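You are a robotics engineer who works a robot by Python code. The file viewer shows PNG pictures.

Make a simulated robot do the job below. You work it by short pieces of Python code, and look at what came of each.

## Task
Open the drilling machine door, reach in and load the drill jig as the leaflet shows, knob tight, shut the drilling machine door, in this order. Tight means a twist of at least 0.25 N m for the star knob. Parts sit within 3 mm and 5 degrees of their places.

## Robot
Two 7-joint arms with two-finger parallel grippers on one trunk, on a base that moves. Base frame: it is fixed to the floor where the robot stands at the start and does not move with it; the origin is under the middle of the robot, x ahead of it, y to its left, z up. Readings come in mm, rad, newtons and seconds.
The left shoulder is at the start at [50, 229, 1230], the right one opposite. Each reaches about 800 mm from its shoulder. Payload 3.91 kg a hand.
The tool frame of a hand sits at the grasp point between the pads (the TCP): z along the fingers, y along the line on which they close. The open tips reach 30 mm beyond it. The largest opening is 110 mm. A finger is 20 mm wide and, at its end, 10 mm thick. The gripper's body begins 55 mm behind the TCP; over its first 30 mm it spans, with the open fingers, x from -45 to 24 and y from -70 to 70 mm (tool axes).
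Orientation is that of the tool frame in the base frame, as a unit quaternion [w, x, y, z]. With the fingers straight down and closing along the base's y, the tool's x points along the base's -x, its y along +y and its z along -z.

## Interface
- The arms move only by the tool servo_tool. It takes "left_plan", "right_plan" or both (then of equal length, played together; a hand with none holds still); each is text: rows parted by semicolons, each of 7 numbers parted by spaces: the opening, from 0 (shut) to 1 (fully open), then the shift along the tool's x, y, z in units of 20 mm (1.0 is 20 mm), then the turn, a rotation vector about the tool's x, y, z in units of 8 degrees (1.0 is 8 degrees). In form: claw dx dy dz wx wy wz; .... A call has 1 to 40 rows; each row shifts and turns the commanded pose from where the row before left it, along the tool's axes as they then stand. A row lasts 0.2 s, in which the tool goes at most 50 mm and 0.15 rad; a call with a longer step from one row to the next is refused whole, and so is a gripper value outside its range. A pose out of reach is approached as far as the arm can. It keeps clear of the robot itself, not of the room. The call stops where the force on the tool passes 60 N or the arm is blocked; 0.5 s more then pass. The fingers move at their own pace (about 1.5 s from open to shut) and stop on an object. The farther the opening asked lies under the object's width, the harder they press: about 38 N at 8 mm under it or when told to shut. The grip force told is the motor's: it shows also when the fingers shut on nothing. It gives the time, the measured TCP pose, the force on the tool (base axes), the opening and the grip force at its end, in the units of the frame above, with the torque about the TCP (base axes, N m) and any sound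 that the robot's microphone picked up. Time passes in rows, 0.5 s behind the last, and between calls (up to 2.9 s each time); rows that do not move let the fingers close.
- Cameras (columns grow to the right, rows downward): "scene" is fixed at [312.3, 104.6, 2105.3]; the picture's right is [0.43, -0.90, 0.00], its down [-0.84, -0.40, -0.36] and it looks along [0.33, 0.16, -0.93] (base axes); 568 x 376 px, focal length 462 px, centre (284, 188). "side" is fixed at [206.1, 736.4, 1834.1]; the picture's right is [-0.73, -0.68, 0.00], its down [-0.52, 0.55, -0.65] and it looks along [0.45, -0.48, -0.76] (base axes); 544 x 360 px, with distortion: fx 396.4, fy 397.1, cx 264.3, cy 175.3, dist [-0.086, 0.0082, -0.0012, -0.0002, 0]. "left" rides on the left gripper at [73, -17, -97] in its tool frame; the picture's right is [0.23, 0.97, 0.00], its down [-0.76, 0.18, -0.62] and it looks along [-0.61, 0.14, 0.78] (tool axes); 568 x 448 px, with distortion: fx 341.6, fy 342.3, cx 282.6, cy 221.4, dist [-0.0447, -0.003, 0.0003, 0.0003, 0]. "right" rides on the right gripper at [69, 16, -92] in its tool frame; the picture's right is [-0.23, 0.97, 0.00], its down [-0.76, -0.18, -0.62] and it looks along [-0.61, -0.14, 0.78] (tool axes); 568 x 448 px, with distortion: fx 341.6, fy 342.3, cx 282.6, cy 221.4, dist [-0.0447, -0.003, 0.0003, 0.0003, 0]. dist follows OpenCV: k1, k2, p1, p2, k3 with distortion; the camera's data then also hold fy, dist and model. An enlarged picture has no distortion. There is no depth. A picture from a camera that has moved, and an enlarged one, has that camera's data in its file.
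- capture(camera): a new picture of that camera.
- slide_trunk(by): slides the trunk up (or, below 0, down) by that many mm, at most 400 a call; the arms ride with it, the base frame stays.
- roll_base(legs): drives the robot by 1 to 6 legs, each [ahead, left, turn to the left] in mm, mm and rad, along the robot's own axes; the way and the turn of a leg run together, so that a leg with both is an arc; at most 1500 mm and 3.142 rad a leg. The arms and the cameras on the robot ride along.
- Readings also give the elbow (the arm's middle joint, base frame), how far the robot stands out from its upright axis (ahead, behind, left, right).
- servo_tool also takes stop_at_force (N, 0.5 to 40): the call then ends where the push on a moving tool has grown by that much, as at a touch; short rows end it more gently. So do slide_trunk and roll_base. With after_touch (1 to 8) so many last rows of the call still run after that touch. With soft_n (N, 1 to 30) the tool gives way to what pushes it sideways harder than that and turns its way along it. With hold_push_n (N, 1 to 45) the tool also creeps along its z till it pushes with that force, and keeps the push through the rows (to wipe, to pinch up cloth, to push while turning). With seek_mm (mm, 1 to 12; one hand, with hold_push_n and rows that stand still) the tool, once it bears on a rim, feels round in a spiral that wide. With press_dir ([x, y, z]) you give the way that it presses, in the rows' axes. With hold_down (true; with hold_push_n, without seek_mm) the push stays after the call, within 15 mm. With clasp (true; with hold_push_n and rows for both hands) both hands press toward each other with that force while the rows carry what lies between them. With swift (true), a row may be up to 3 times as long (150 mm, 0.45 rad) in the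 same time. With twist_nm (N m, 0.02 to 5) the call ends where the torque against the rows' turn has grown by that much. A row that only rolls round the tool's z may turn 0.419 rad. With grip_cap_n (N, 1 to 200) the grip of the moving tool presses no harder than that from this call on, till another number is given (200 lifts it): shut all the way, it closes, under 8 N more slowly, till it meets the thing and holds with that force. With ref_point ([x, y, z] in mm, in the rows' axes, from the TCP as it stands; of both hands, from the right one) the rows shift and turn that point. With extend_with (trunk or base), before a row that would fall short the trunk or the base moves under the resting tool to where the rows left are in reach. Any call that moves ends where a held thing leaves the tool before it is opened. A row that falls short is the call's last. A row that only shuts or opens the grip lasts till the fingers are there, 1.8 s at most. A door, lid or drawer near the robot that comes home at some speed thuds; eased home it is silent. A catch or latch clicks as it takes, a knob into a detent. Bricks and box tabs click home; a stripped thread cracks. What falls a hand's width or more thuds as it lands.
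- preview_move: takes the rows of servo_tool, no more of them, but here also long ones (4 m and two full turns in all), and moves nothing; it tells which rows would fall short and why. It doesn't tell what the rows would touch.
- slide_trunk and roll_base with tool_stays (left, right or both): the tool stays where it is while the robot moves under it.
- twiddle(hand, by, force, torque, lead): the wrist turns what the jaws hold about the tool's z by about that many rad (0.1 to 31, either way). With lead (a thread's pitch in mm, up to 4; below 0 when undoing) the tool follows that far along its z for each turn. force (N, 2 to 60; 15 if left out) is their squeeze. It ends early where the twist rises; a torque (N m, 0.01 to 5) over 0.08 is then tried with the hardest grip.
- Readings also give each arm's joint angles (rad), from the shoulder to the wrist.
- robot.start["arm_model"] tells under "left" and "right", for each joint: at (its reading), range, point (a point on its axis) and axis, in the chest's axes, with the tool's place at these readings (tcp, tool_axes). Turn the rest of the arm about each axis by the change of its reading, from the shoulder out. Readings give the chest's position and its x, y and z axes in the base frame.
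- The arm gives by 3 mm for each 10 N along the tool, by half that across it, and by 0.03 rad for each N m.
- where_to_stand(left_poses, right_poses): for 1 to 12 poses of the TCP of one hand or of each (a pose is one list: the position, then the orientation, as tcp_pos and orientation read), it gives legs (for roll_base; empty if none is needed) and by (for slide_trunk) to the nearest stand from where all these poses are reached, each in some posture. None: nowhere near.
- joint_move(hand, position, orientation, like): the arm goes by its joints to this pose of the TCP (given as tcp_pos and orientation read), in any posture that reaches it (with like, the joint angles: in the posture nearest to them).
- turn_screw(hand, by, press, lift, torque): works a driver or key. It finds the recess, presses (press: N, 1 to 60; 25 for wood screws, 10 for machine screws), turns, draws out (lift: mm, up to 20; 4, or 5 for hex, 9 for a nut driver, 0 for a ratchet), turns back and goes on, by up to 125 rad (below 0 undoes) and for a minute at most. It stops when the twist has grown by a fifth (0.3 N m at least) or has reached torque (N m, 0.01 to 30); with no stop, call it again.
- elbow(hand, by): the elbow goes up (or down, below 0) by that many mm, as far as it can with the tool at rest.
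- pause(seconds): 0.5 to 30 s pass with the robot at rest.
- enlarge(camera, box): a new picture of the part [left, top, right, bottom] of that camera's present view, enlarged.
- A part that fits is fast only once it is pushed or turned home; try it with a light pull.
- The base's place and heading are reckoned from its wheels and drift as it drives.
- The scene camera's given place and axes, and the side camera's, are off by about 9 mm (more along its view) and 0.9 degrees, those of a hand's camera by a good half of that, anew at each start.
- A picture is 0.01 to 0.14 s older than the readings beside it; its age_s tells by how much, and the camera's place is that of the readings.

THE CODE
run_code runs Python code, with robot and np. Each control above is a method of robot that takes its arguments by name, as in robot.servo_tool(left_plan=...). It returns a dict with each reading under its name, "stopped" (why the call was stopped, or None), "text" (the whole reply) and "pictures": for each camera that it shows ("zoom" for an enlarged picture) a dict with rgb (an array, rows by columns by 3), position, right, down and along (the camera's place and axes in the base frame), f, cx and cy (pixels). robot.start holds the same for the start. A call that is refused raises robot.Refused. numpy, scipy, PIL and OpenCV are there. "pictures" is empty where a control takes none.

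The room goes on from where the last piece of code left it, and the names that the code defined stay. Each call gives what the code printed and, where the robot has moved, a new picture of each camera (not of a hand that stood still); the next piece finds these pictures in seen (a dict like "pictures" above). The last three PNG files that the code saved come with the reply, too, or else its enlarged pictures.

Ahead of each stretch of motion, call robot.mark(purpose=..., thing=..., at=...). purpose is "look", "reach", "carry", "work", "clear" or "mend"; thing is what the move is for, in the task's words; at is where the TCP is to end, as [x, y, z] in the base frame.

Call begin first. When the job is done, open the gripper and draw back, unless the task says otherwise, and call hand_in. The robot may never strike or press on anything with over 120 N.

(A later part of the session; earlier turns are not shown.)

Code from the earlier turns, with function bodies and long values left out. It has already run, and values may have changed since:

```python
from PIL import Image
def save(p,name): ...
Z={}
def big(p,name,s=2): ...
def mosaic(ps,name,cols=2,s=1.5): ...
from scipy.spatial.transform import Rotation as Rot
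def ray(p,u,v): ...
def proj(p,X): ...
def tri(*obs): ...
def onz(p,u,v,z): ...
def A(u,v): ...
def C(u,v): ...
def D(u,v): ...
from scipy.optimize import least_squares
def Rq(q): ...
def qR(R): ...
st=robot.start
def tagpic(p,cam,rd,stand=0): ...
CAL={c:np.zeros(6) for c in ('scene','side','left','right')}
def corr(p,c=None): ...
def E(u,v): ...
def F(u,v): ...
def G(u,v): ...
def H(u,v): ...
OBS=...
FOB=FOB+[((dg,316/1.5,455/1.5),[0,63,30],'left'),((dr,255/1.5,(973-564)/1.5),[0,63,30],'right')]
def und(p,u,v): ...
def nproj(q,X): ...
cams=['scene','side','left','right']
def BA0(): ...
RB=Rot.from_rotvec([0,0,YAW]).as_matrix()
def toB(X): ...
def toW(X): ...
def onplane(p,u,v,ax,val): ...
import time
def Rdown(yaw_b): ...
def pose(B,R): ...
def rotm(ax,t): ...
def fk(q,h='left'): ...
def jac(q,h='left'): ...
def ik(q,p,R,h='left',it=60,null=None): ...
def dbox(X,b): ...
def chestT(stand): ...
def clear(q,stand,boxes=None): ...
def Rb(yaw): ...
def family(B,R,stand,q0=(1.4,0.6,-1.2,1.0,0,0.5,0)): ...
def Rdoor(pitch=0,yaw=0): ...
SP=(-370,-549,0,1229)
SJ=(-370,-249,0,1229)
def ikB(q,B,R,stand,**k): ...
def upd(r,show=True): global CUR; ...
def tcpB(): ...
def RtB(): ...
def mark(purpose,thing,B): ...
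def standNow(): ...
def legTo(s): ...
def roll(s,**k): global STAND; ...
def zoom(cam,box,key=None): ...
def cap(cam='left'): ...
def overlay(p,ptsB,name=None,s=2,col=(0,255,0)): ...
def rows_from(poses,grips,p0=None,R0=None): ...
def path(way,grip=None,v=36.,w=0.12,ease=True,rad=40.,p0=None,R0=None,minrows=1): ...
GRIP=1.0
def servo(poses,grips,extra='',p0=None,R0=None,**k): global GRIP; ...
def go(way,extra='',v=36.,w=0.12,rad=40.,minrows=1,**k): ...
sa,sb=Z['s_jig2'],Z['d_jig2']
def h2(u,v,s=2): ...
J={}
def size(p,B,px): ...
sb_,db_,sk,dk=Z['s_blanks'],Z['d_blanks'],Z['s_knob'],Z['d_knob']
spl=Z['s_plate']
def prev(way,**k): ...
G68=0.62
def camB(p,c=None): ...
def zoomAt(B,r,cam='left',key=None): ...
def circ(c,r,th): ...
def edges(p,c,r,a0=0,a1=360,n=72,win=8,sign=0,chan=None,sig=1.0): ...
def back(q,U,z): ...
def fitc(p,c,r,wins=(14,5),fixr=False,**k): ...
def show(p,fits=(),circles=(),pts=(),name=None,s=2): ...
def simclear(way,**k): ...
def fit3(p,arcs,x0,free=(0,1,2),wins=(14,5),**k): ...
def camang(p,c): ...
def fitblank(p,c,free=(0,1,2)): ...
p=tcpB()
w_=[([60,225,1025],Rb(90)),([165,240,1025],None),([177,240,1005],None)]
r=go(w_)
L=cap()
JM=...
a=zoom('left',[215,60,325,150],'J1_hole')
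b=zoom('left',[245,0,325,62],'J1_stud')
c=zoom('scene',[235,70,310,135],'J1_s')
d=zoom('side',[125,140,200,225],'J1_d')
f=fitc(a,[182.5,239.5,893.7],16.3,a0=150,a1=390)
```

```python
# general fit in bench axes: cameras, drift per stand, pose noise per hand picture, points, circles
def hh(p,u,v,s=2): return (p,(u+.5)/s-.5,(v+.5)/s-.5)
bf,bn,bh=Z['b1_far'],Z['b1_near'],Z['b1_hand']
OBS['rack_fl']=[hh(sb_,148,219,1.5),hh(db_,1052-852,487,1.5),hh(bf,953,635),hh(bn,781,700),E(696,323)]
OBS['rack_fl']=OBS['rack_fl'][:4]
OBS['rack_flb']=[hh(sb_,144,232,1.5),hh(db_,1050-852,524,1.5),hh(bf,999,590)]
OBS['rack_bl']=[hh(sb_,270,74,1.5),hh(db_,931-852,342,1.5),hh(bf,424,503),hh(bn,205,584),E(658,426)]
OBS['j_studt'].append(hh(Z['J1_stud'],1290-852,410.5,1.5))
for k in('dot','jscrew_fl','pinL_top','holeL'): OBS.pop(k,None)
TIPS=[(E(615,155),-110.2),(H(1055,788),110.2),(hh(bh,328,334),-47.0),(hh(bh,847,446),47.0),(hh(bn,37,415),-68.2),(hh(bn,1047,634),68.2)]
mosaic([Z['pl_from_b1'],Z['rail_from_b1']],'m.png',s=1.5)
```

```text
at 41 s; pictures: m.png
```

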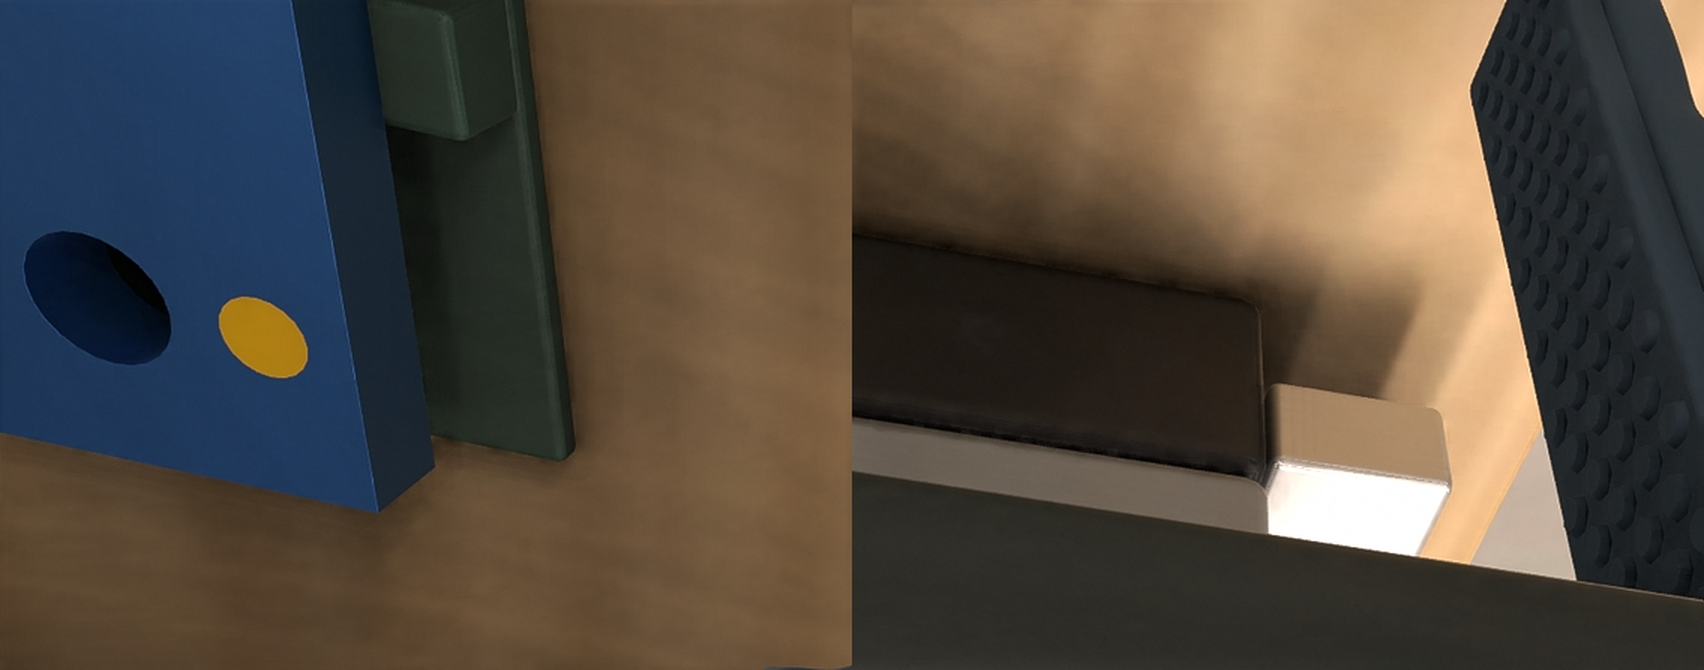

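```python
pb=Z['pl_from_b1']
OBS['pl_dot'].append(hh(pb,263.3,337,1.5)); OBS['pl_h1'].append(hh(pb,97,297.5,1.5))
OBS['rail_corner'].append(hh(Z['rail_from_b1'],1449-852,486,1.5))
OBS['pl_dot'].append(hh(spl,199.5,809-671,1.5)); OBS['pl_h1'].append(hh(spl,224.5,780-671,1.5))
for n,(u,v) in dict(pl_h2=(324,857.5),pl_h3=(436.5,946),pl_h4=(551,1036),pl_h5=(656,1118.5)).items(): OBS[n].append(hh(spl,u,v-671,1.5))
CIRC=[]  # (point name, dz, radius name, picture, edge pixels)
RAD={'hole':16.3}
for pic,n,c,a0,a1 in [(Z['J1_hole'],'j_holeL',[182,241.3,893.7],150,390),(sa,'j_holeL',J['holeL'],0,360),(sb,'j_holeL',J['holeL'],0,360),(sa,'j_holeR',J['holeR'],0,360),(sb,'j_holeR',J['holeR'],0,360)]:
    f=fitc(pic,c,16.3,a0=a0,a1=a1,wins=(4,3)); print(n,f['c'],f['r'],f['n']); CIRC.append((n,0,'hole',pic,f['U'][::3]))
SAMEZ=[('bush1','bush2'),('blank1','blank2'),('pl_h1','pl_h5'),('pl_h2','pl_h4'),('pl_h3','pl_h1'),('pl_h2','pl_h1'),('pl_dot','pl_h1'),('rack_screw1','rack_screw2'),('rack_fl','rack_bl'),('j_holeL','j_holeR'),('j_c_fl','j_c_fr'),('j_c_fl','j_c_bl'),('j_c_fl','j_holeL'),('j_s_fl','j_s_fr'),('j_pinLt','j_pinRt')]
SAMEXY=[('h_top_root','h_bot_root',2),('win_tl','win_bl',2),('toprail','rail_corner',2),('win_tr','win_br',2),('rack_fl','rack_flb',.3),('j_c_fl','j_cb_fl',.3)]
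DIST=[('j_holeL','j_holeR',100,.1),('j_pinLt','j_pinRt',190,.2),('pl_h1','pl_h5',190,.2)]
EXTRA=[]
DRIFT={}; PB={}
def BA(verbose=True):
    names=list(OBS); rn=list(RAD)
    pics={id(o[0]):o[0] for n in names for o in OBS[n]}; pics.update({id(c[3]):c[3] for c in CIRC}); pics.update({id(t[0][0]):t[0][0] for t in TIPS})
    key=lambda p:(p['cam'],)+tuple(np.round(p['position'],1))
    hp=sorted({key(p) for p in pics.values() if p['cam'] in('left','right')})
    stands=sorted({p['stand'] for p in pics.values() if p['cam'] in('left','right')}-{0})
    base={i:camB(p,np.zeros(6)) for i,p in pics.items()}
    X0=np.array([PB[n] if n in PB else toB(tri(*[(corr(o[0]),o[1],o[2]) for o in OBS[n]])[0]) for n in names])
    U={n:[und(*o) for o in OBS[n]] for n in names}
    i1=24;i2=i1+3*len(stands);i3=i2+6*len(hp);i4=i3+len(rn);i5=i4+3
    def res(x):
        c={k:x[6*i:6*i+6] for i,k in enumerate(cams)}; dr=dict(zip(stands,x[i1:i2].reshape(-1,3))); pn=dict(zip(hp,x[i2:i3].reshape(-1,6))); rad=dict(zip(rn,x[i3:i4])); tip=x[i4:i5]; X=dict(zip(names,x[i5:].reshape(-1,3))); r=[]
        for k in cams:
            sp_,sr=(np.array([5,5,10]),0.011) if k in('scene','side') else (np.array([3,3,6]),0.006)
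            r+=list(c[k][:3]/sp_)+list(c[k][3:]/sr)
        for s in stands: r+=list(dr[s]/[6,6,.008])
        for k in hp: r+=list(pn[k]/[.25,.25,.25,.001,.001,.001])
        r+=list((tip-[9.5,0,29.7])/[.7,.5,.7])
        Q={};Q0={}
        for i,b in base.items():
            M=np.stack([b['right'],b['down'],b['along']],1); cc=c[b['cam']]; pos=b['position']+M@cc[:3]; M=M@Rot.from_rotvec(cc[3:]).as_matrix(); Q0[i]=(pos,M)
            if b['cam'] in('left','right'):
                e=pn[key(pics[i])]; pos=pos+e[:3]; M=rotm([0,0,1],e[5])@rotm([0,1,0],e[4])@rotm([1,0,0],e[3])@M
                if b['stand']:
                    d=dr[b['stand']]; M=rotm([0,0,1],d[2])@M; pos=pos+[d[0],d[1],0]
            Q[i]=(pos,M)
        def npj(Qi,W): y=(W-Qi[0])@Qi[1]; return y[:2]/y[2],y[2]
        for n in names:
            s=0.8 if not n.startswith(('h_','win','top','rail','blank','knob','tbl')) else 3
            for o,m in zip(OBS[n],U[n]): r+=list((npj(Q[id(o[0])],X[n])[0]-m)*o[0]['f']/s)
        for n,dz,rk,p,Ue in CIRC:
            pos,M=Q[id(p)]; d=np.c_[(Ue[:,0]-p['cx'])/p['f'],(Ue[:,1]-p['cy'])/p['f'],np.ones(len(Ue))]@M.T
            W=pos+d*((X[n][2]+dz-pos[2])/d[:,2])[:,None]; r+=list((np.linalg.norm(W[:,:2]-X[n][:2],axis=1)-rad[rk])/(0.15 if p['cam']=='left' else 0.4))
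        for o,w in TIPS:
            p=o[0]; W=toB(p['tcp']+p['Rt']@np.array([tip[0],np.sign(w)*(abs(w)/2+tip[1]),tip[2]])); m,z=npj(Q0[id(p)],W); r+=list((m-und(*o))*z/.25)
        for f in FOB[4:]:
            o,t=f[0],np.array(f[1],float); h=f[2] if len(f)>2 else o[0]['cam']
            if id(o[0]) not in Q0: continue
            m,z=npj(Q0[id(o[0])],toB(np.array(st[h+'_tcp_pos'])+Rq(st[h+'_orientation'])@t)); r+=list((m-und(*o))*z/(1.0 if len(f)==2 else 2.5))
        for a_,b_ in SAMEZ: r.append((X[a_][2]-X[b_][2])/.2)
        for a_,b_,s in SAMEXY: r+=list((X[a_][:2]-X[b_][:2])/s)
        for a_,b_,d,s in DIST: r.append((np.linalg.norm(X[a_][:2]-X[b_][:2])-d)/s)
        r+=list((X['j_studt'][:2]-(X['j_holeL'][:2]+X['j_holeR'][:2])/2)/.1); r+=list((X['j_studt'][:2]-(X['j_pinLt'][:2]+X['j_pinRt'][:2])/2)/.2)
        for e in EXTRA: r+=list(np.atleast_1d(e(X,dr,rad)))
        return np.array(r)
    x0=np.r_[np.concatenate([CAL[k] for k in cams]),np.zeros(i3-24),[RAD[k] for k in rn],[9.5,0,29.7],X0.ravel()]
    xs=np.r_[np.tile([1,1,1,.002,.002,.002],4),np.tile([1,1,.002],len(stands)),np.tile([1,1,1,.002,.002,.002],len(hp)),np.ones(len(rn)+3+X0.size)]
    s=least_squares(res,x0,loss='soft_l1',x_scale=xs,max_nfev=40); x=s.x
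    sd_=np.sqrt(np.diag(np.linalg.pinv(s.jac.T@s.jac)))
    for i,k in enumerate(cams): CAL[k]=x[6*i:6*i+6]; print(k,CAL[k][:3],np.degrees(CAL[k][3:]),'sd',sd_[6*i:6*i+3],np.degrees(sd_[6*i+3:6*i+6]))
    DRIFT.update(zip(stands,x[i1:i2].reshape(-1,3))); RAD.update(zip(rn,x[i3:i4])); PB.update(zip(names,x[i5:].reshape(-1,3)))
    print('rms %.2f max %.1f'%(np.sqrt(np.mean(s.fun**2)),np.abs(s.fun).max()),'tip',x[i4:i5],'rad',RAD,'drift',{k:(v[:2],round(np.degrees(v[2]),2)) for k,v in DRIFT.items()})
FOB_p=[f[0][0] for f in FOB]
t0=time.time(); BA(); print(time.time()-t0)
for n in PB:
    if n.startswith(('j_','pl_','bl','bu','kn','rack')): print(n,PB[n])
```

```text
j_holeL [182.01 241.3  893.7 ] 16.226571111082606 (69, 69)
j_holeL [176.78 240.21 893.84] 16.345811118283166 (72, 72)
j_holeL [176.68 240.14 893.84] 16.331738493756184 (72, 72)
j_holeR [177.51 140.66 893.11] 16.366505465215692 (72, 72)
j_holeR [177.64 140.55 893.11] 16.335643482600425 (72, 72)
scene [-9.71 -0.44  0.5 ] [-0.44 -0.25  0.11] sd [3.85 3.31 2.33] [0.14 0.16 0.17]
side [ -2.75  -2.84 -11.25] [-0.31 -0.34  0.29] sd [3.43 3.76 2.06] [0.17 0.16 0.16]
left [ 4.32  0.25 -0.99] [ 0.04 -0.   -0.16] sd [0.47 0.84 1.78] [0.12 0.15 0.15]
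right [  0.68  -3.51 -14.96] [ 0.08  0.2  -0.05] sd [1.19 1.29 3.76] [0.24 0.22 0.22]
rms 0.64 max 6.0 tip [ 9.35  0.74 29.79] rad {'hole': np.float64(16.45038143863061)} drift {2: (array([-1.49,  2.41]), np.float64(0.11)), 3: (array([-2.43,  0.76]), np.float64(0.3))}
21.58254623413086
blank1 [  64.33 -159.27  849.84]
blank2 [  64.2  -240.    849.84]
bush1 [  63.57 -313.82  830.1 ]
bush2 [  63.91 -369.07  830.07]
knob [ 203.46 -408.64  840.39]
pl_h5 [ 201.52 -334.5   827.73]
pl_h4 [ 202.34 -289.51  827.7 ]
pl_h3 [ 203.29 -239.5   827.73]
pl_h2 [ 204.2  -189.39  827.71]
pl_h1 [ 204.93 -144.5   827.71]
pl_dot [ 189.97 -144.03  827.71]
rack_screw1 [  85.51 -131.62  820.37]
rack_screw2 [  86.17 -405.81  820.37]
j_holeL [178.97 241.46 891.74]
j_holeR [178.98 141.46 891.76]
j_dot [152.98 286.39 892.07]
j_pinLt [178.97 286.35 955.67]
j_studt [178.95 191.43 959.86]
j_pinRt [178.9   96.37 955.69]
j_s_fl [151.08 306.38 894.85]
j_s_fr [151.21  76.52 894.84]
j_c_fl [140.92 316.06 891.73]
j_c_bl [216.78 316.08 891.73]
j_cb_fl [140.89 316.16 870.66]
j_c_fr [141.    66.39 891.72]
rack_fl [  33.71 -124.02  818.06]
rack_flb [  33.71 -124.24  800.77]
rack_bl [  93.67 -124.06  818.04]
at 41 s; pictures: none, as the robot has not moved
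```

```python
a=Z['J1_hole']; p=tcpB(); print(p)
for z in (891.75,893.7):
    f=fitc(a,[182,241.3,z],16.4,a0=150,a1=390); print('hole',f['c'],f['r'],f['n'])
for dz in (-50,-53,-56,-59):
    f=fitc(a,p+[0,0,dz],16,a0=205,a1=330,wins=(14,4)); print('shank',dz,f['c']-p,f['r'],f['n'],f['rms'])
pp=toB(bh['tcp'])
for dz in (-11,-13,-15,-17):
    f=fitc(bh,pp+[0,0,dz],23.9,a0=20,a1=160,wins=(8,3)); print('flange top far',dz,f['c']-pp,f['r'],f['n'],f['rms'])
for dz in (-22,-24,-26,-28):
    f=fitc(bh,pp+[0,0,dz],23.9,a0=200,a1=335,wins=(10,3)); print('flange bot near',dz,f['c']-pp,f['r'],f['n'],f['rms'])
for k,pic in (('s',sb_),('d',db_)):
    t=camang(pic,PB['blank2']); f=fitc(pic,PB['blank2']+[0,0,-1],23.9,a0=t+90,a1=t+270,wins=(4,2)); print(k,f['c'],f['r'],f['n'])
```

```text
[ 175.36  240.9  1005.3 ]
hole [181.81 240.74 891.75] 16.458983357824017 (69, 69)
hole [181.87 240.06 893.7 ] 16.307453681495296 (69, 69)
shank -50 [ -1.09   5.09 -50.  ] 20.008528094323733 (33, 41) 0.1255688239734132
shank -53 [  0.94  -2.75 -53.  ] 14.845112410879059 (36, 36) 0.05705191402625825
shank -56 [  1.18  -0.86 -56.  ] 15.784313364071132 (69, 69) 0.04292379615925969
shank -59 [  0.95   0.58 -59.  ] 16.093257899976013 (69, 69) 0.0426378335265919
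flange top far -11 [ -0.38  -0.79 -11.  ] 23.601418204402762 (72, 72) 0.05306635989350134
flange top far -13 [ -0.61   0.54 -13.  ] 24.030759612501722 (72, 72) 0.054036353794782846
flange top far -15 [ -0.29   2.65 -15.  ] 23.575352478802042 (57, 61) 0.09909986200693285
flange top far -17 [  1.38   2.33 -17.  ] 23.020933118333794 (27, 42) 0.15469985694433064
flange bot near -22 [ -0.5  -0.3 -22. ] 23.716376426087827 (65, 69) 0.07085250661059318
flange bot near -24 [ -0.7    0.91 -24.  ] 24.100572551172228 (64, 69) 0.06610144954698197
flange bot near -26 [ -0.91   2.12 -26.  ] 24.48571689426081 (65, 70) 0.0681710344454205
flange bot near -28 [  2.78   6.81 -28.  ] 30.07148981890724 (31, 41) 0.13598070545910204
s [  63.39 -240.23  848.84] 23.613475624163062 (59, 72)
d [  64.78 -240.9   848.84] 23.01389726073616 (63, 72)
at 41 s; pictures: none, as the robot has not moved
```

```python
ims=[]
for pic in (bh,a):
    pp=toB(pic['tcp'])
    f1=fitc(pic,pp+[0,0,-57.5],16,a0=222,a1=312,wins=(14,4,3),fixr=True); f2=fitc(pic,pp+[0,0,-23],23.9,a0=222,a1=312,wins=(14,4,3),fixr=True)
    print(f1['c']-pp,f1['n'],f2['c']-pp,f2['n'], np.degrees(Rot.from_matrix(RB.T@pic['Rt']@Rb(90).T).as_rotvec()))
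    ims.append(show(pic,[f1,f2],pts=[pp+[0,0,-z] for z in range(0,120,10)],s=1.5))
Image.fromarray(np.hstack(ims)).save('a.png')
```

```text
[ -0.51   0.67 -57.5 ] (72, 72) [ -0.52   0.29 -23.  ] (66, 71) [0.16 0.02 0.35]
[  1.09  -0.07 -57.5 ] (72, 72) [  1.    -0.45 -23.  ] (64, 64) [ 0.16  0.02 -0.06]
at 41 s; pictures: a.png
```

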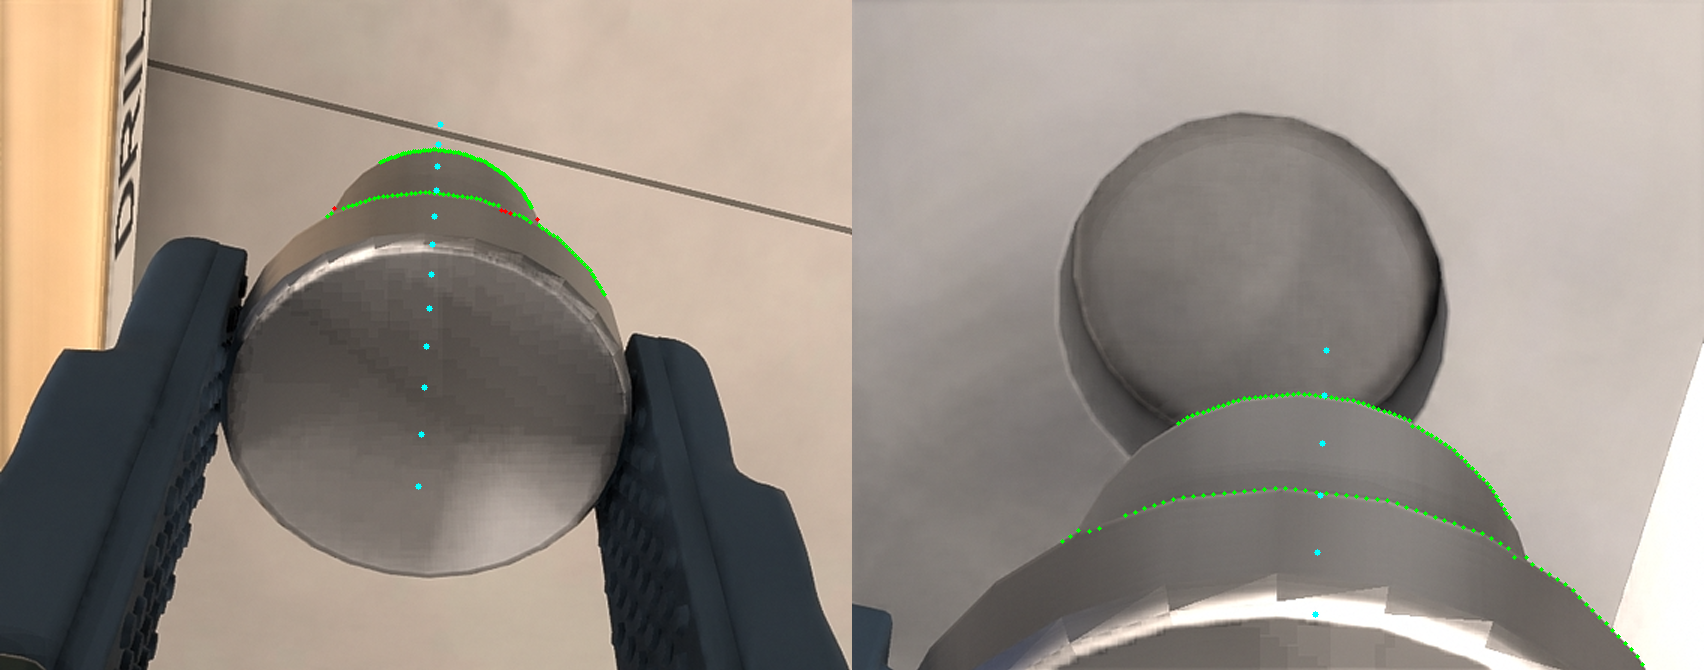

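```python
for k in ('L_parts','door_pre','door_mid','door_open','b1_far','b1_near','b1_grip','b1_hand','J1_hole','J1_stud','J1_full'):
    p=Z[k]; M=np.stack([p['right'],p['down'],p['along']],1)
    print(k,p['Rt'].T@(p['position']-p['tcp']),np.degrees(Rot.from_matrix(p['Rt'].T@M).as_rotvec()))
for i in range(3):
    r=robot.capture(camera='left'); print(r['pictures']['left']['position'],r.get('left_tcp_pos'),list(r.keys())[:6])
```

```text
L_parts [ 74.47 -16.75 -97.  ] [-32.6  -25.74  73.65]
door_pre [ 73.13 -17.86 -98.6 ] [-32.5  -25.79  73.76]
door_mid [ 71.94 -16.99 -97.14] [-32.56 -25.86  73.71]
door_open [ 72.63 -18.13 -97.04] [-32.53 -25.82  73.7 ]
b1_far [ 74.31 -17.29 -99.34] [-32.29 -25.86  73.92]
b1_near [ 73.8  -17.26 -98.77] [-32.42 -25.76  73.9 ]
b1_grip [ 73.46 -15.31 -98.21] [-32.56 -25.75  73.74]
b1_hand [ 72.53 -15.65 -98.31] [-32.44 -25.77  73.87]
J1_hole [ 73.17 -17.21 -97.51] [-32.49 -25.81  73.97]
J1_stud [ 73.17 -17.21 -97.51] [-32.49 -25.81  73.97]
J1_full [ 73.17 -17.21 -97.51] [-32.49 -25.81  73.97]
[ 906.4  366.  1102.6] None ['stopped', 'text', 'taken', 'pictures']
[ 906.4  366.  1102.6] None ['stopped', 'text', 'taken', 'pictures']
[ 906.4  366.  1102.6] None ['stopped', 'text', 'taken', 'pictures']
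at 41 s; pictures: none, as the robot has not moved
```

```python
def rel(d,extra='',R=None,g=None,**k):
    return go([(tcpB()+np.array(d,float),R,g)],extra=extra,**k)
p=tcpB()
r=go([(p+[5.4,-0.4,-25],None),(p+[5.4,-0.4,-45],None)],v=14)
a=zoomAt(tcpB()+[0,-5,-60],24,key='J1_low'); p=tcpB()
f1=fitc(a,p+[0,0,-57.5],15.94,a0=222,a1=312,wins=(8,4,3),fixr=True); print('shank',f1['c'],f1['n'])
for z in (892,893.5):
    f=fitc(a,[f1['c'][0],f1['c'][1],z],16.35,a0=215,a1=325,wins=(10,4,3),fixr=True); print('hole',f['c']-f1['c'],f['r'],f['n'])
show(a,[f,f1],name='a.png')
```

```text
t 41.8 stopped: None | tcpB [182.99 240.26 960.4 ] rotB [ 0.14 -0.11 89.94] | F [ 0.79  0.52 -3.  ] T [0.01 0.04 0.01] w 47.0 g 38.0
   q [1.147, 0.843, -0.953, 0.88, 1.169, -1.611, 1.51] elbowB [-115.15  204.51 1145.3 ] chestB [-369.55 -246.2  1225.5 ]
   >> left joints allow a turn about the tool's z of: [4.538, -1.571]
shank [184.01 240.01 902.9 ] (15, 18)
hole [ -0.25   0.88 -10.9 ] 16.35 (40, 45)
hole [-0.    0.97 -9.4 ] 16.35 (37, 43)
at 42 s; pictures: scene, left, side, a.png
```

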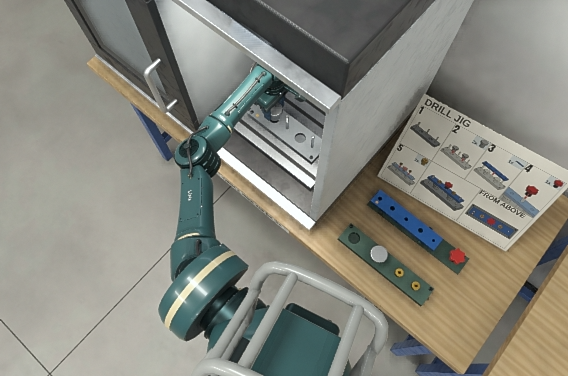

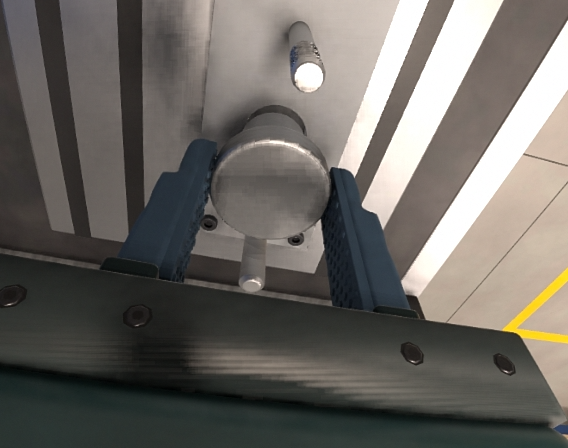

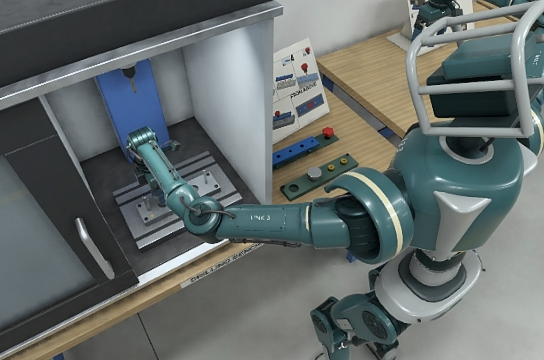

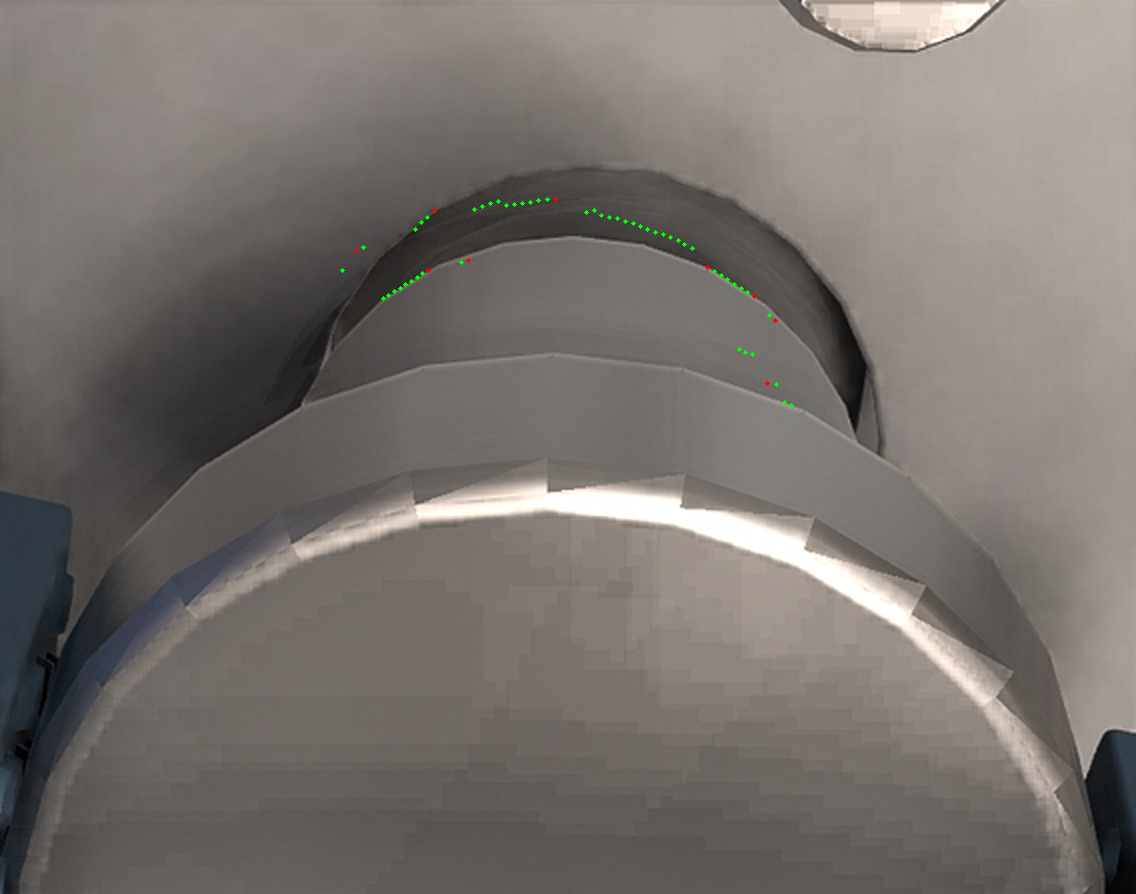

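```python
ks=('L_parts','door_pre','door_mid','door_open','b1_far','b1_near','b1_grip','b1_hand','J1_hole','J1_low')
CT=np.mean([Z[k]['Rt'].T@(Z[k]['position']-Z[k]['tcp']) for k in ks],0)
CR=Rot.from_matrix([Z[k]['Rt'].T@np.stack([Z[k]['right'],Z[k]['down'],Z[k]['along']],1) for k in ks]).mean().as_matrix(); print(CT)
def ptool(p):
    M=Rot.from_matrix(np.stack([p['right'],p['down'],p['along']],1)).as_matrix(); R=M@CR.T
    return toB(p['position']-R@CT),RB.T@R
for k in ('b1_hand','J1_hole','J1_low'):
    pic=Z[k]; pp,R=ptool(pic)
    f1=fitc(pic,pp+[0.5,0,-57.5],15.94,a0=222,a1=312,wins=(8,4,3),fixr=True); print(k,pp,'shank in tool',R.T@(f1['c']-pp),f1['n'])
a=Z['J1_low']
for z in (892,893.5):
    f=fitc(a,[f1['c'][0]-.5,f1['c'][1]-1,z],16.35,a0=205,a1=335,wins=(16,4,3),fixr=True,sign=1); print('hole',f['c'],f['c']-f1['c'],f['r'],f['n'])
show(a,[f,f1],name='a.png')
```

```text
[ 73.38 -16.79 -97.77]
b1_hand [-104.99  194.    959.95] shank in tool [ 0.42 -0.58 57.5 ] (72, 72)
J1_hole [ 175.92  241.13 1005.03] shank in tool [ 0.42 -0.56 57.5 ] (72, 72)
J1_low [181.52 239.3  958.48] shank in tool [ 0.45 -0.52 57.5 ] (72, 72)
hole [180.98 238.86 892.  ] [-0.92 -0.16 -8.98] 16.35 (72, 72)
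hole [181.14 238.34 893.5 ] [-0.76 -0.67 -7.48] 16.35 (70, 71)
at 42 s; pictures: a.png
```

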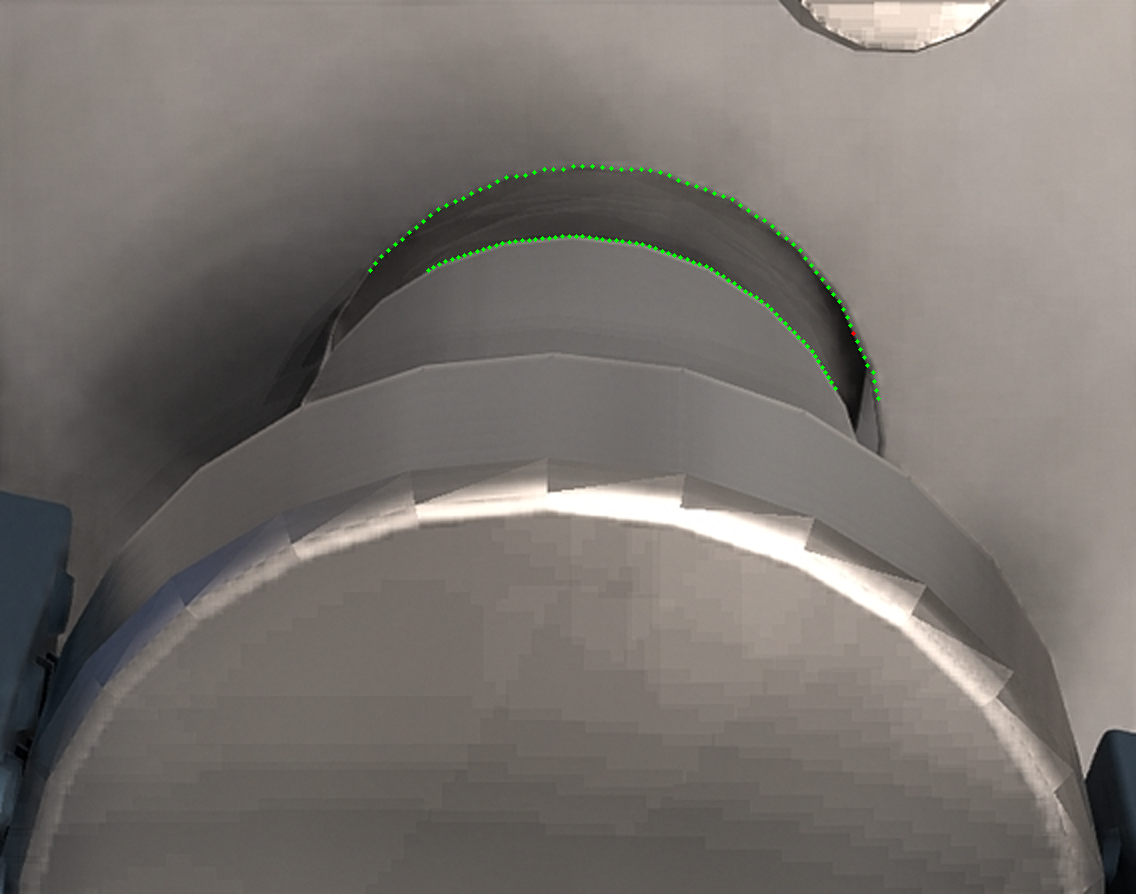

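```python
def down(d,step=3.,first=(0,0),**k):
    p=tcpB();R=RtB();n=int(np.ceil(d/step))
    ps=[(p+[first[0],first[1],-min(d,step*(i+1))],R) for i in range(n)]
    return servo(ps,[GRIP]*n,**k)
r=down(24,step=3,first=(-0.8,-0.1),stop_at_force=8)
```

```text
t 43.8 stopped: None | tcpB [181.1  240.37 937.7 ] rotB [ 0.29 -0.22 89.94] | F [ 0.17  1.29 -0.7 ] T [ 0.06 -0.02  0.04] w 47.0 g 37.9
   q [1.108, 0.829, -0.951, 0.855, 1.162, -1.562, 1.499] elbowB [-119.84  199.22 1135.1 ] chestB [-369.84 -246.28 1225.6 ]
   >> left joints allow a turn about the tool's z of: [4.538, -1.571]
at 44 s; pictures: scene, left, side
```

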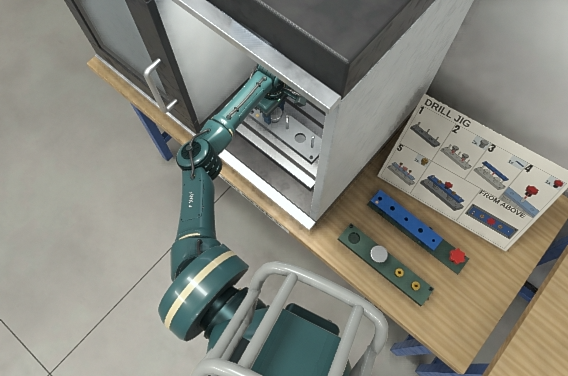

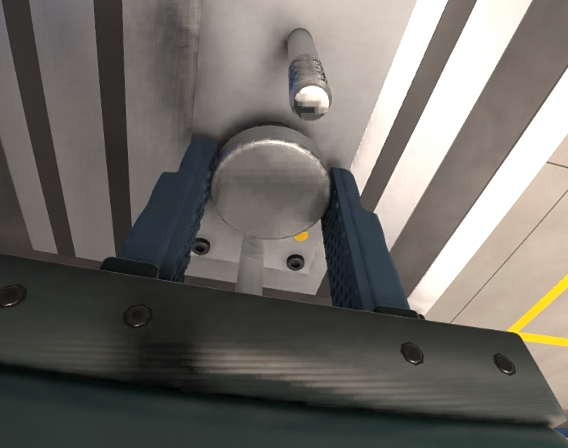

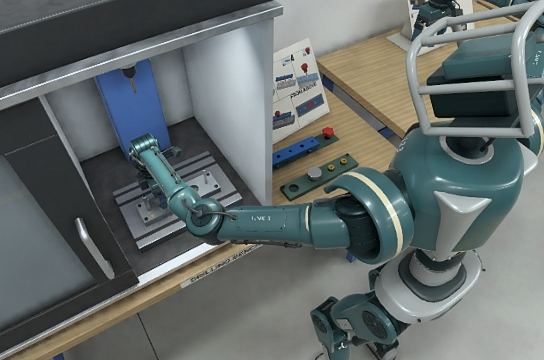

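```python
zoom('left',[180,190,330,300],'J1_seat_far'); zoom('left',[270,20,350,130],'J1_seat_stud')
mark('clear','first blank',[-100,170,980])
p0=tcpB();R0=RtB()
ps,gs=path([([p0[0],p0[1],1000],None),([60,215,1005],None),([-100,170,980],Rb(90))],grip=G68,rad=35)
r=servo([(p0,R0)]+ps,[G68]+gs)
if not r['stopped']:
    mark('reach','second blank',[65,-240,861])
    r=roll(SP)
a=zoom('scene',[235,88,330,168]); b=zoom('side',[132,165,228,228]); mosaic([a,b,Z['J1_seat_far'],Z['J1_seat_stud']],'m.png')
Z['s_b1'],Z['d_b1']=a,b
```

```text
t 47.0 stopped: None | tcpB [-100.59  169.6   978.6 ] rotB [-0.27  0.09 89.94] | F [-0.17 -0.15 -0.1 ] T [ 0.02 -0.   -0.01] w 68.3 g 0.0
   q [0.649, 1.841, -1.011, 2.267, 1.524, -1.168, 2.072] elbowB [-351.84  287.19 1286.8 ] chestB [-370.09 -246.87 1226.7 ]
   >> left joints allow a turn about the tool's z of: [5.061, -0.873]
leg [-0.0, -302.1, -0.0008]
t 50.3 stopped: None | tcpB [ -99.57 -131.88  979.1 ] rotB [-0.32  0.47 89.77] | F [-0.9   0.28  0.7 ] T [-0.01  0.02 -0.03] w 68.3 g 0.1
   q [0.649, 1.84, -1.011, 2.265, 1.524, -1.169, 2.068] elbowB [-352.78  -16.26 1286.  ] chestB [-369.58 -547.24 1226.9 ]
at 50 s; pictures: scene, right, left, side, m.png
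```

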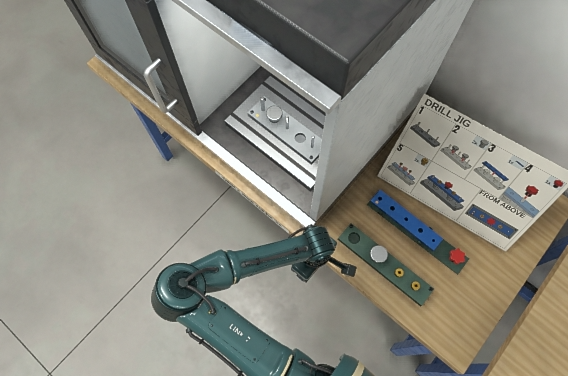

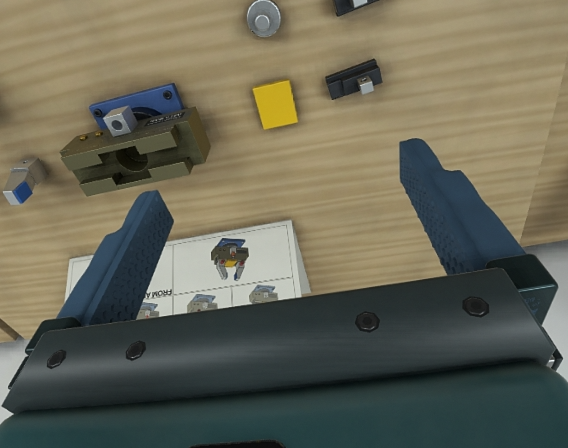

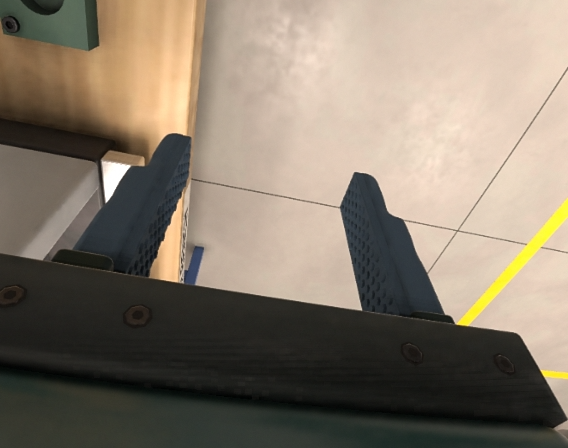

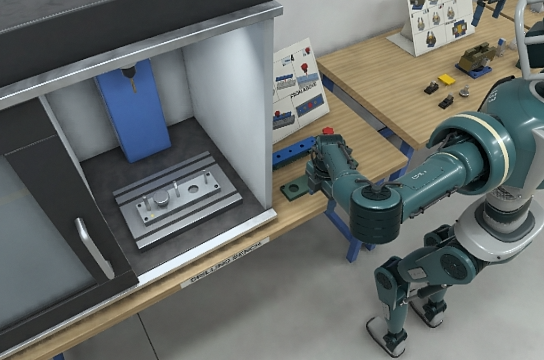

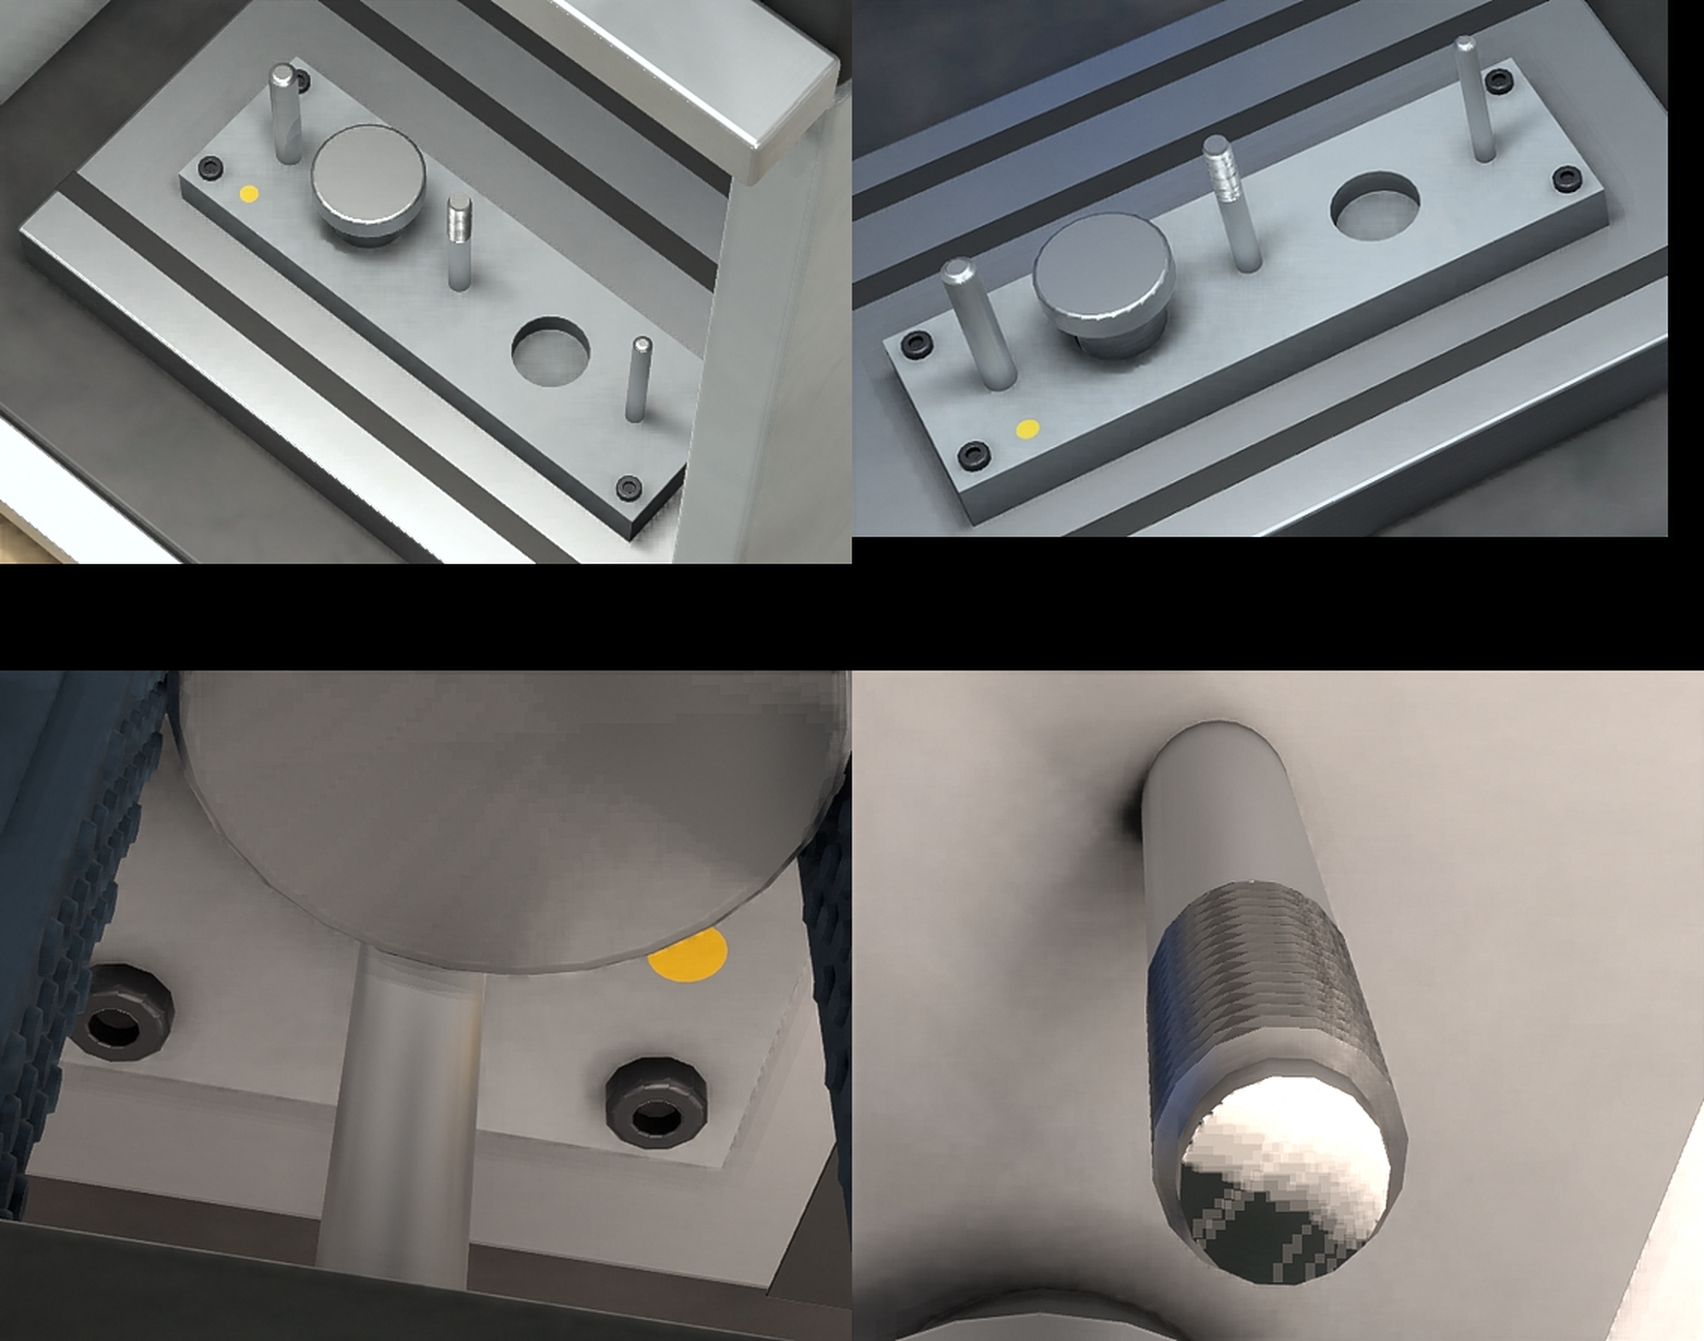

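```python
def triB(*obs):
    X,e=tri(*[(corr(o[0]),o[1],o[2]) for o in obs]); return toB(X),e
print('seated top',triB(hh(a,368.5,173,1.5),hh(b,1103-852,263.5,1.5)))
p=zoomAt([60,-130,818],45,key='rack_P2')
print('rack corner seen at',onplane(cap(),87,50,2,818.05),'model',PB['rack_fl'])
w_=[([45,-232,945],Rb(90)),([66,-240,905],Rb(90))]
simclear(w_)
r=go(w_)
a=zoomAt([66,-240,845],36,key='b2_near')
def fitblank(p,c,free=(0,1)):
    t=camang(p,c); return fit3(p,[(0,0,-1,23.85,t+100,t+260),(0,0,-11.5,23.85,t-70,t+70)],c,free=free,wins=(25,8,4))
f=fitblank(a,[66,-240,849.8]); print(f['c'],f['n'],f['rms'],'tool',ptool(a)[0]); show(a,[f],name='a.png')
```

```text
seated top (array([178.87, 240.57, 926.23]), [0.3, 0.3])
rack corner seen at [  37.12 -126.84  818.05] model [  33.71 -124.02  818.06]
min clear 75  max ik err 0.0 q [ 0.77  0.98 -0.95  1.78  1.15 -1.58  2.23] elbow [-181.63  -69.45 1101.83]
t 52.3 stopped: None | tcpB [  66.89 -241.83  904.8 ] rotB [ 0.27 -0.09 89.77] | F [-1.38 -0.27 -0.9 ] T [ 0.    0.   -0.01] w 68.3 g 0.1
   q [0.771, 0.977, -0.951, 1.777, 1.148, -1.576, 2.234] elbowB [-179.68  -70.78 1098.5 ] chestB [-370.38 -548.9  1226.5 ]
   >> left joints allow a turn about the tool's z of: [5.236, -1.047]
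[  64.95 -243.03  849.8 ] (32, 47) 0.136 tool [  65.52 -241.81  904.9 ]
at 52 s; pictures: scene, left, side, a.png
```

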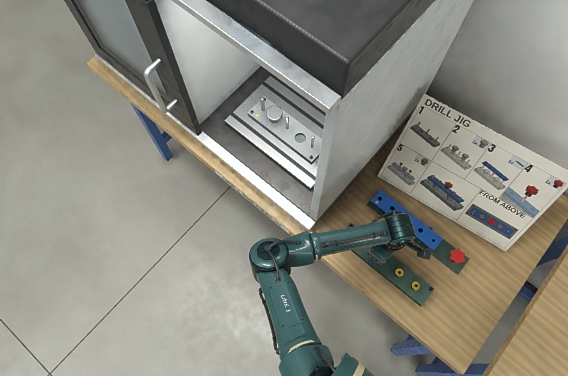

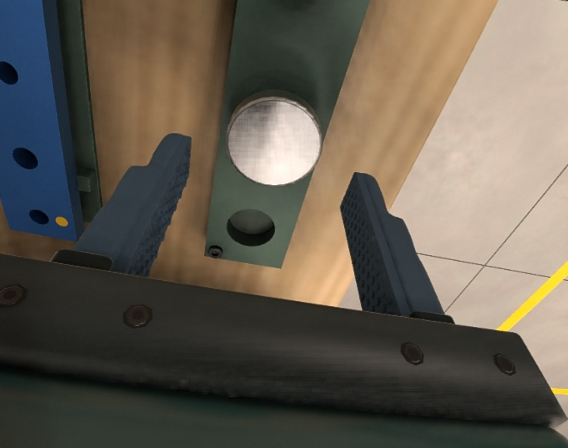

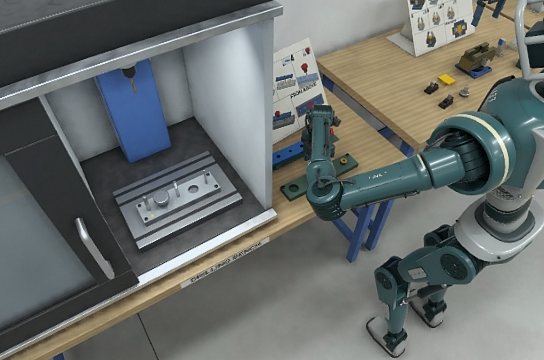

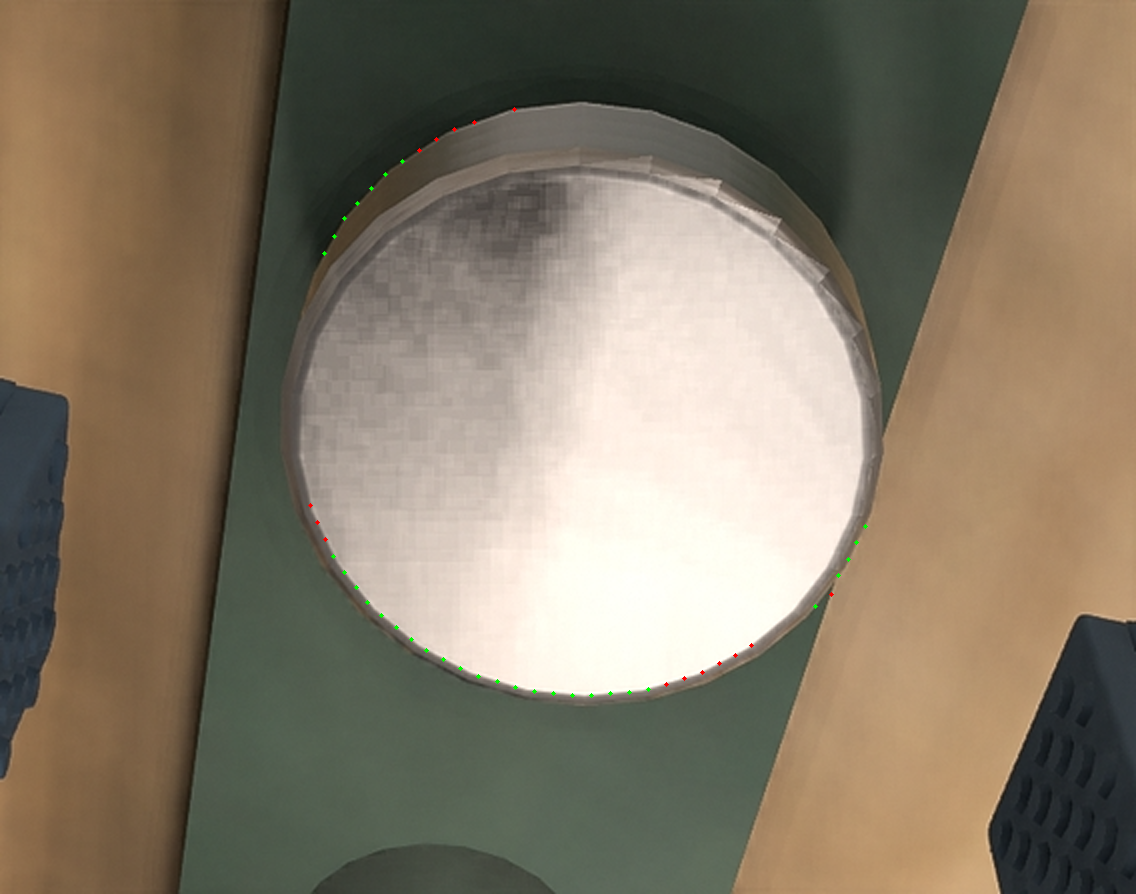

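```python
f=fitc(a,[66,-242.3,849.8],22.6,wins=(14,5,3),sign=-1); pp,R=ptool(a); print(f['c'],f['r'],f['n'],f['rms'],f['c']-pp)
f2=fitc(a,[f['c'][0],f['c'][1],838.5],23.85,a0=205,a1=320,wins=(8,4),fixr=True); print(f2['c'],f2['n'])
d=(f['c']+f2['c'])/2-pp
if np.linalg.norm(f['c'][:2]-f2['c'][:2])<1.2:
    zoomAt([203,-190,828],55,key='pl_from_b2')
    p=tcpB(); r=go([([p[0]+d[0],p[1]+d[1],861.5],Rb(90))],extra='; 0 0 0 0 0 0 0',v=14)
```

```text
[  65.33 -242.09  849.8 ] 22.330569241335176 (70, 71) 0.05654573318773548 [ -0.19  -0.29 -55.1 ]
[  65.29 -242.16  838.5 ] (72, 72)
t 55.1 stopped: None | tcpB [  66.01 -242.79  861.  ] rotB [-0.24 -0.16 90.1 ] | F [-0.03  0.51 -0.9 ] T [ 0.01 -0.04 -0.02] w 47.2 g 37.9
   q [0.723, 0.953, -1.004, 1.709, 1.096, -1.468, 2.218] elbowB [-183.13  -78.75 1090.6 ] chestB [-370.4 -548.8 1226.5]
   >> left joints allow a turn about the tool's z of: [5.236, -1.92]
at 55 s; pictures: scene, left, side, 122_zoom.png
```

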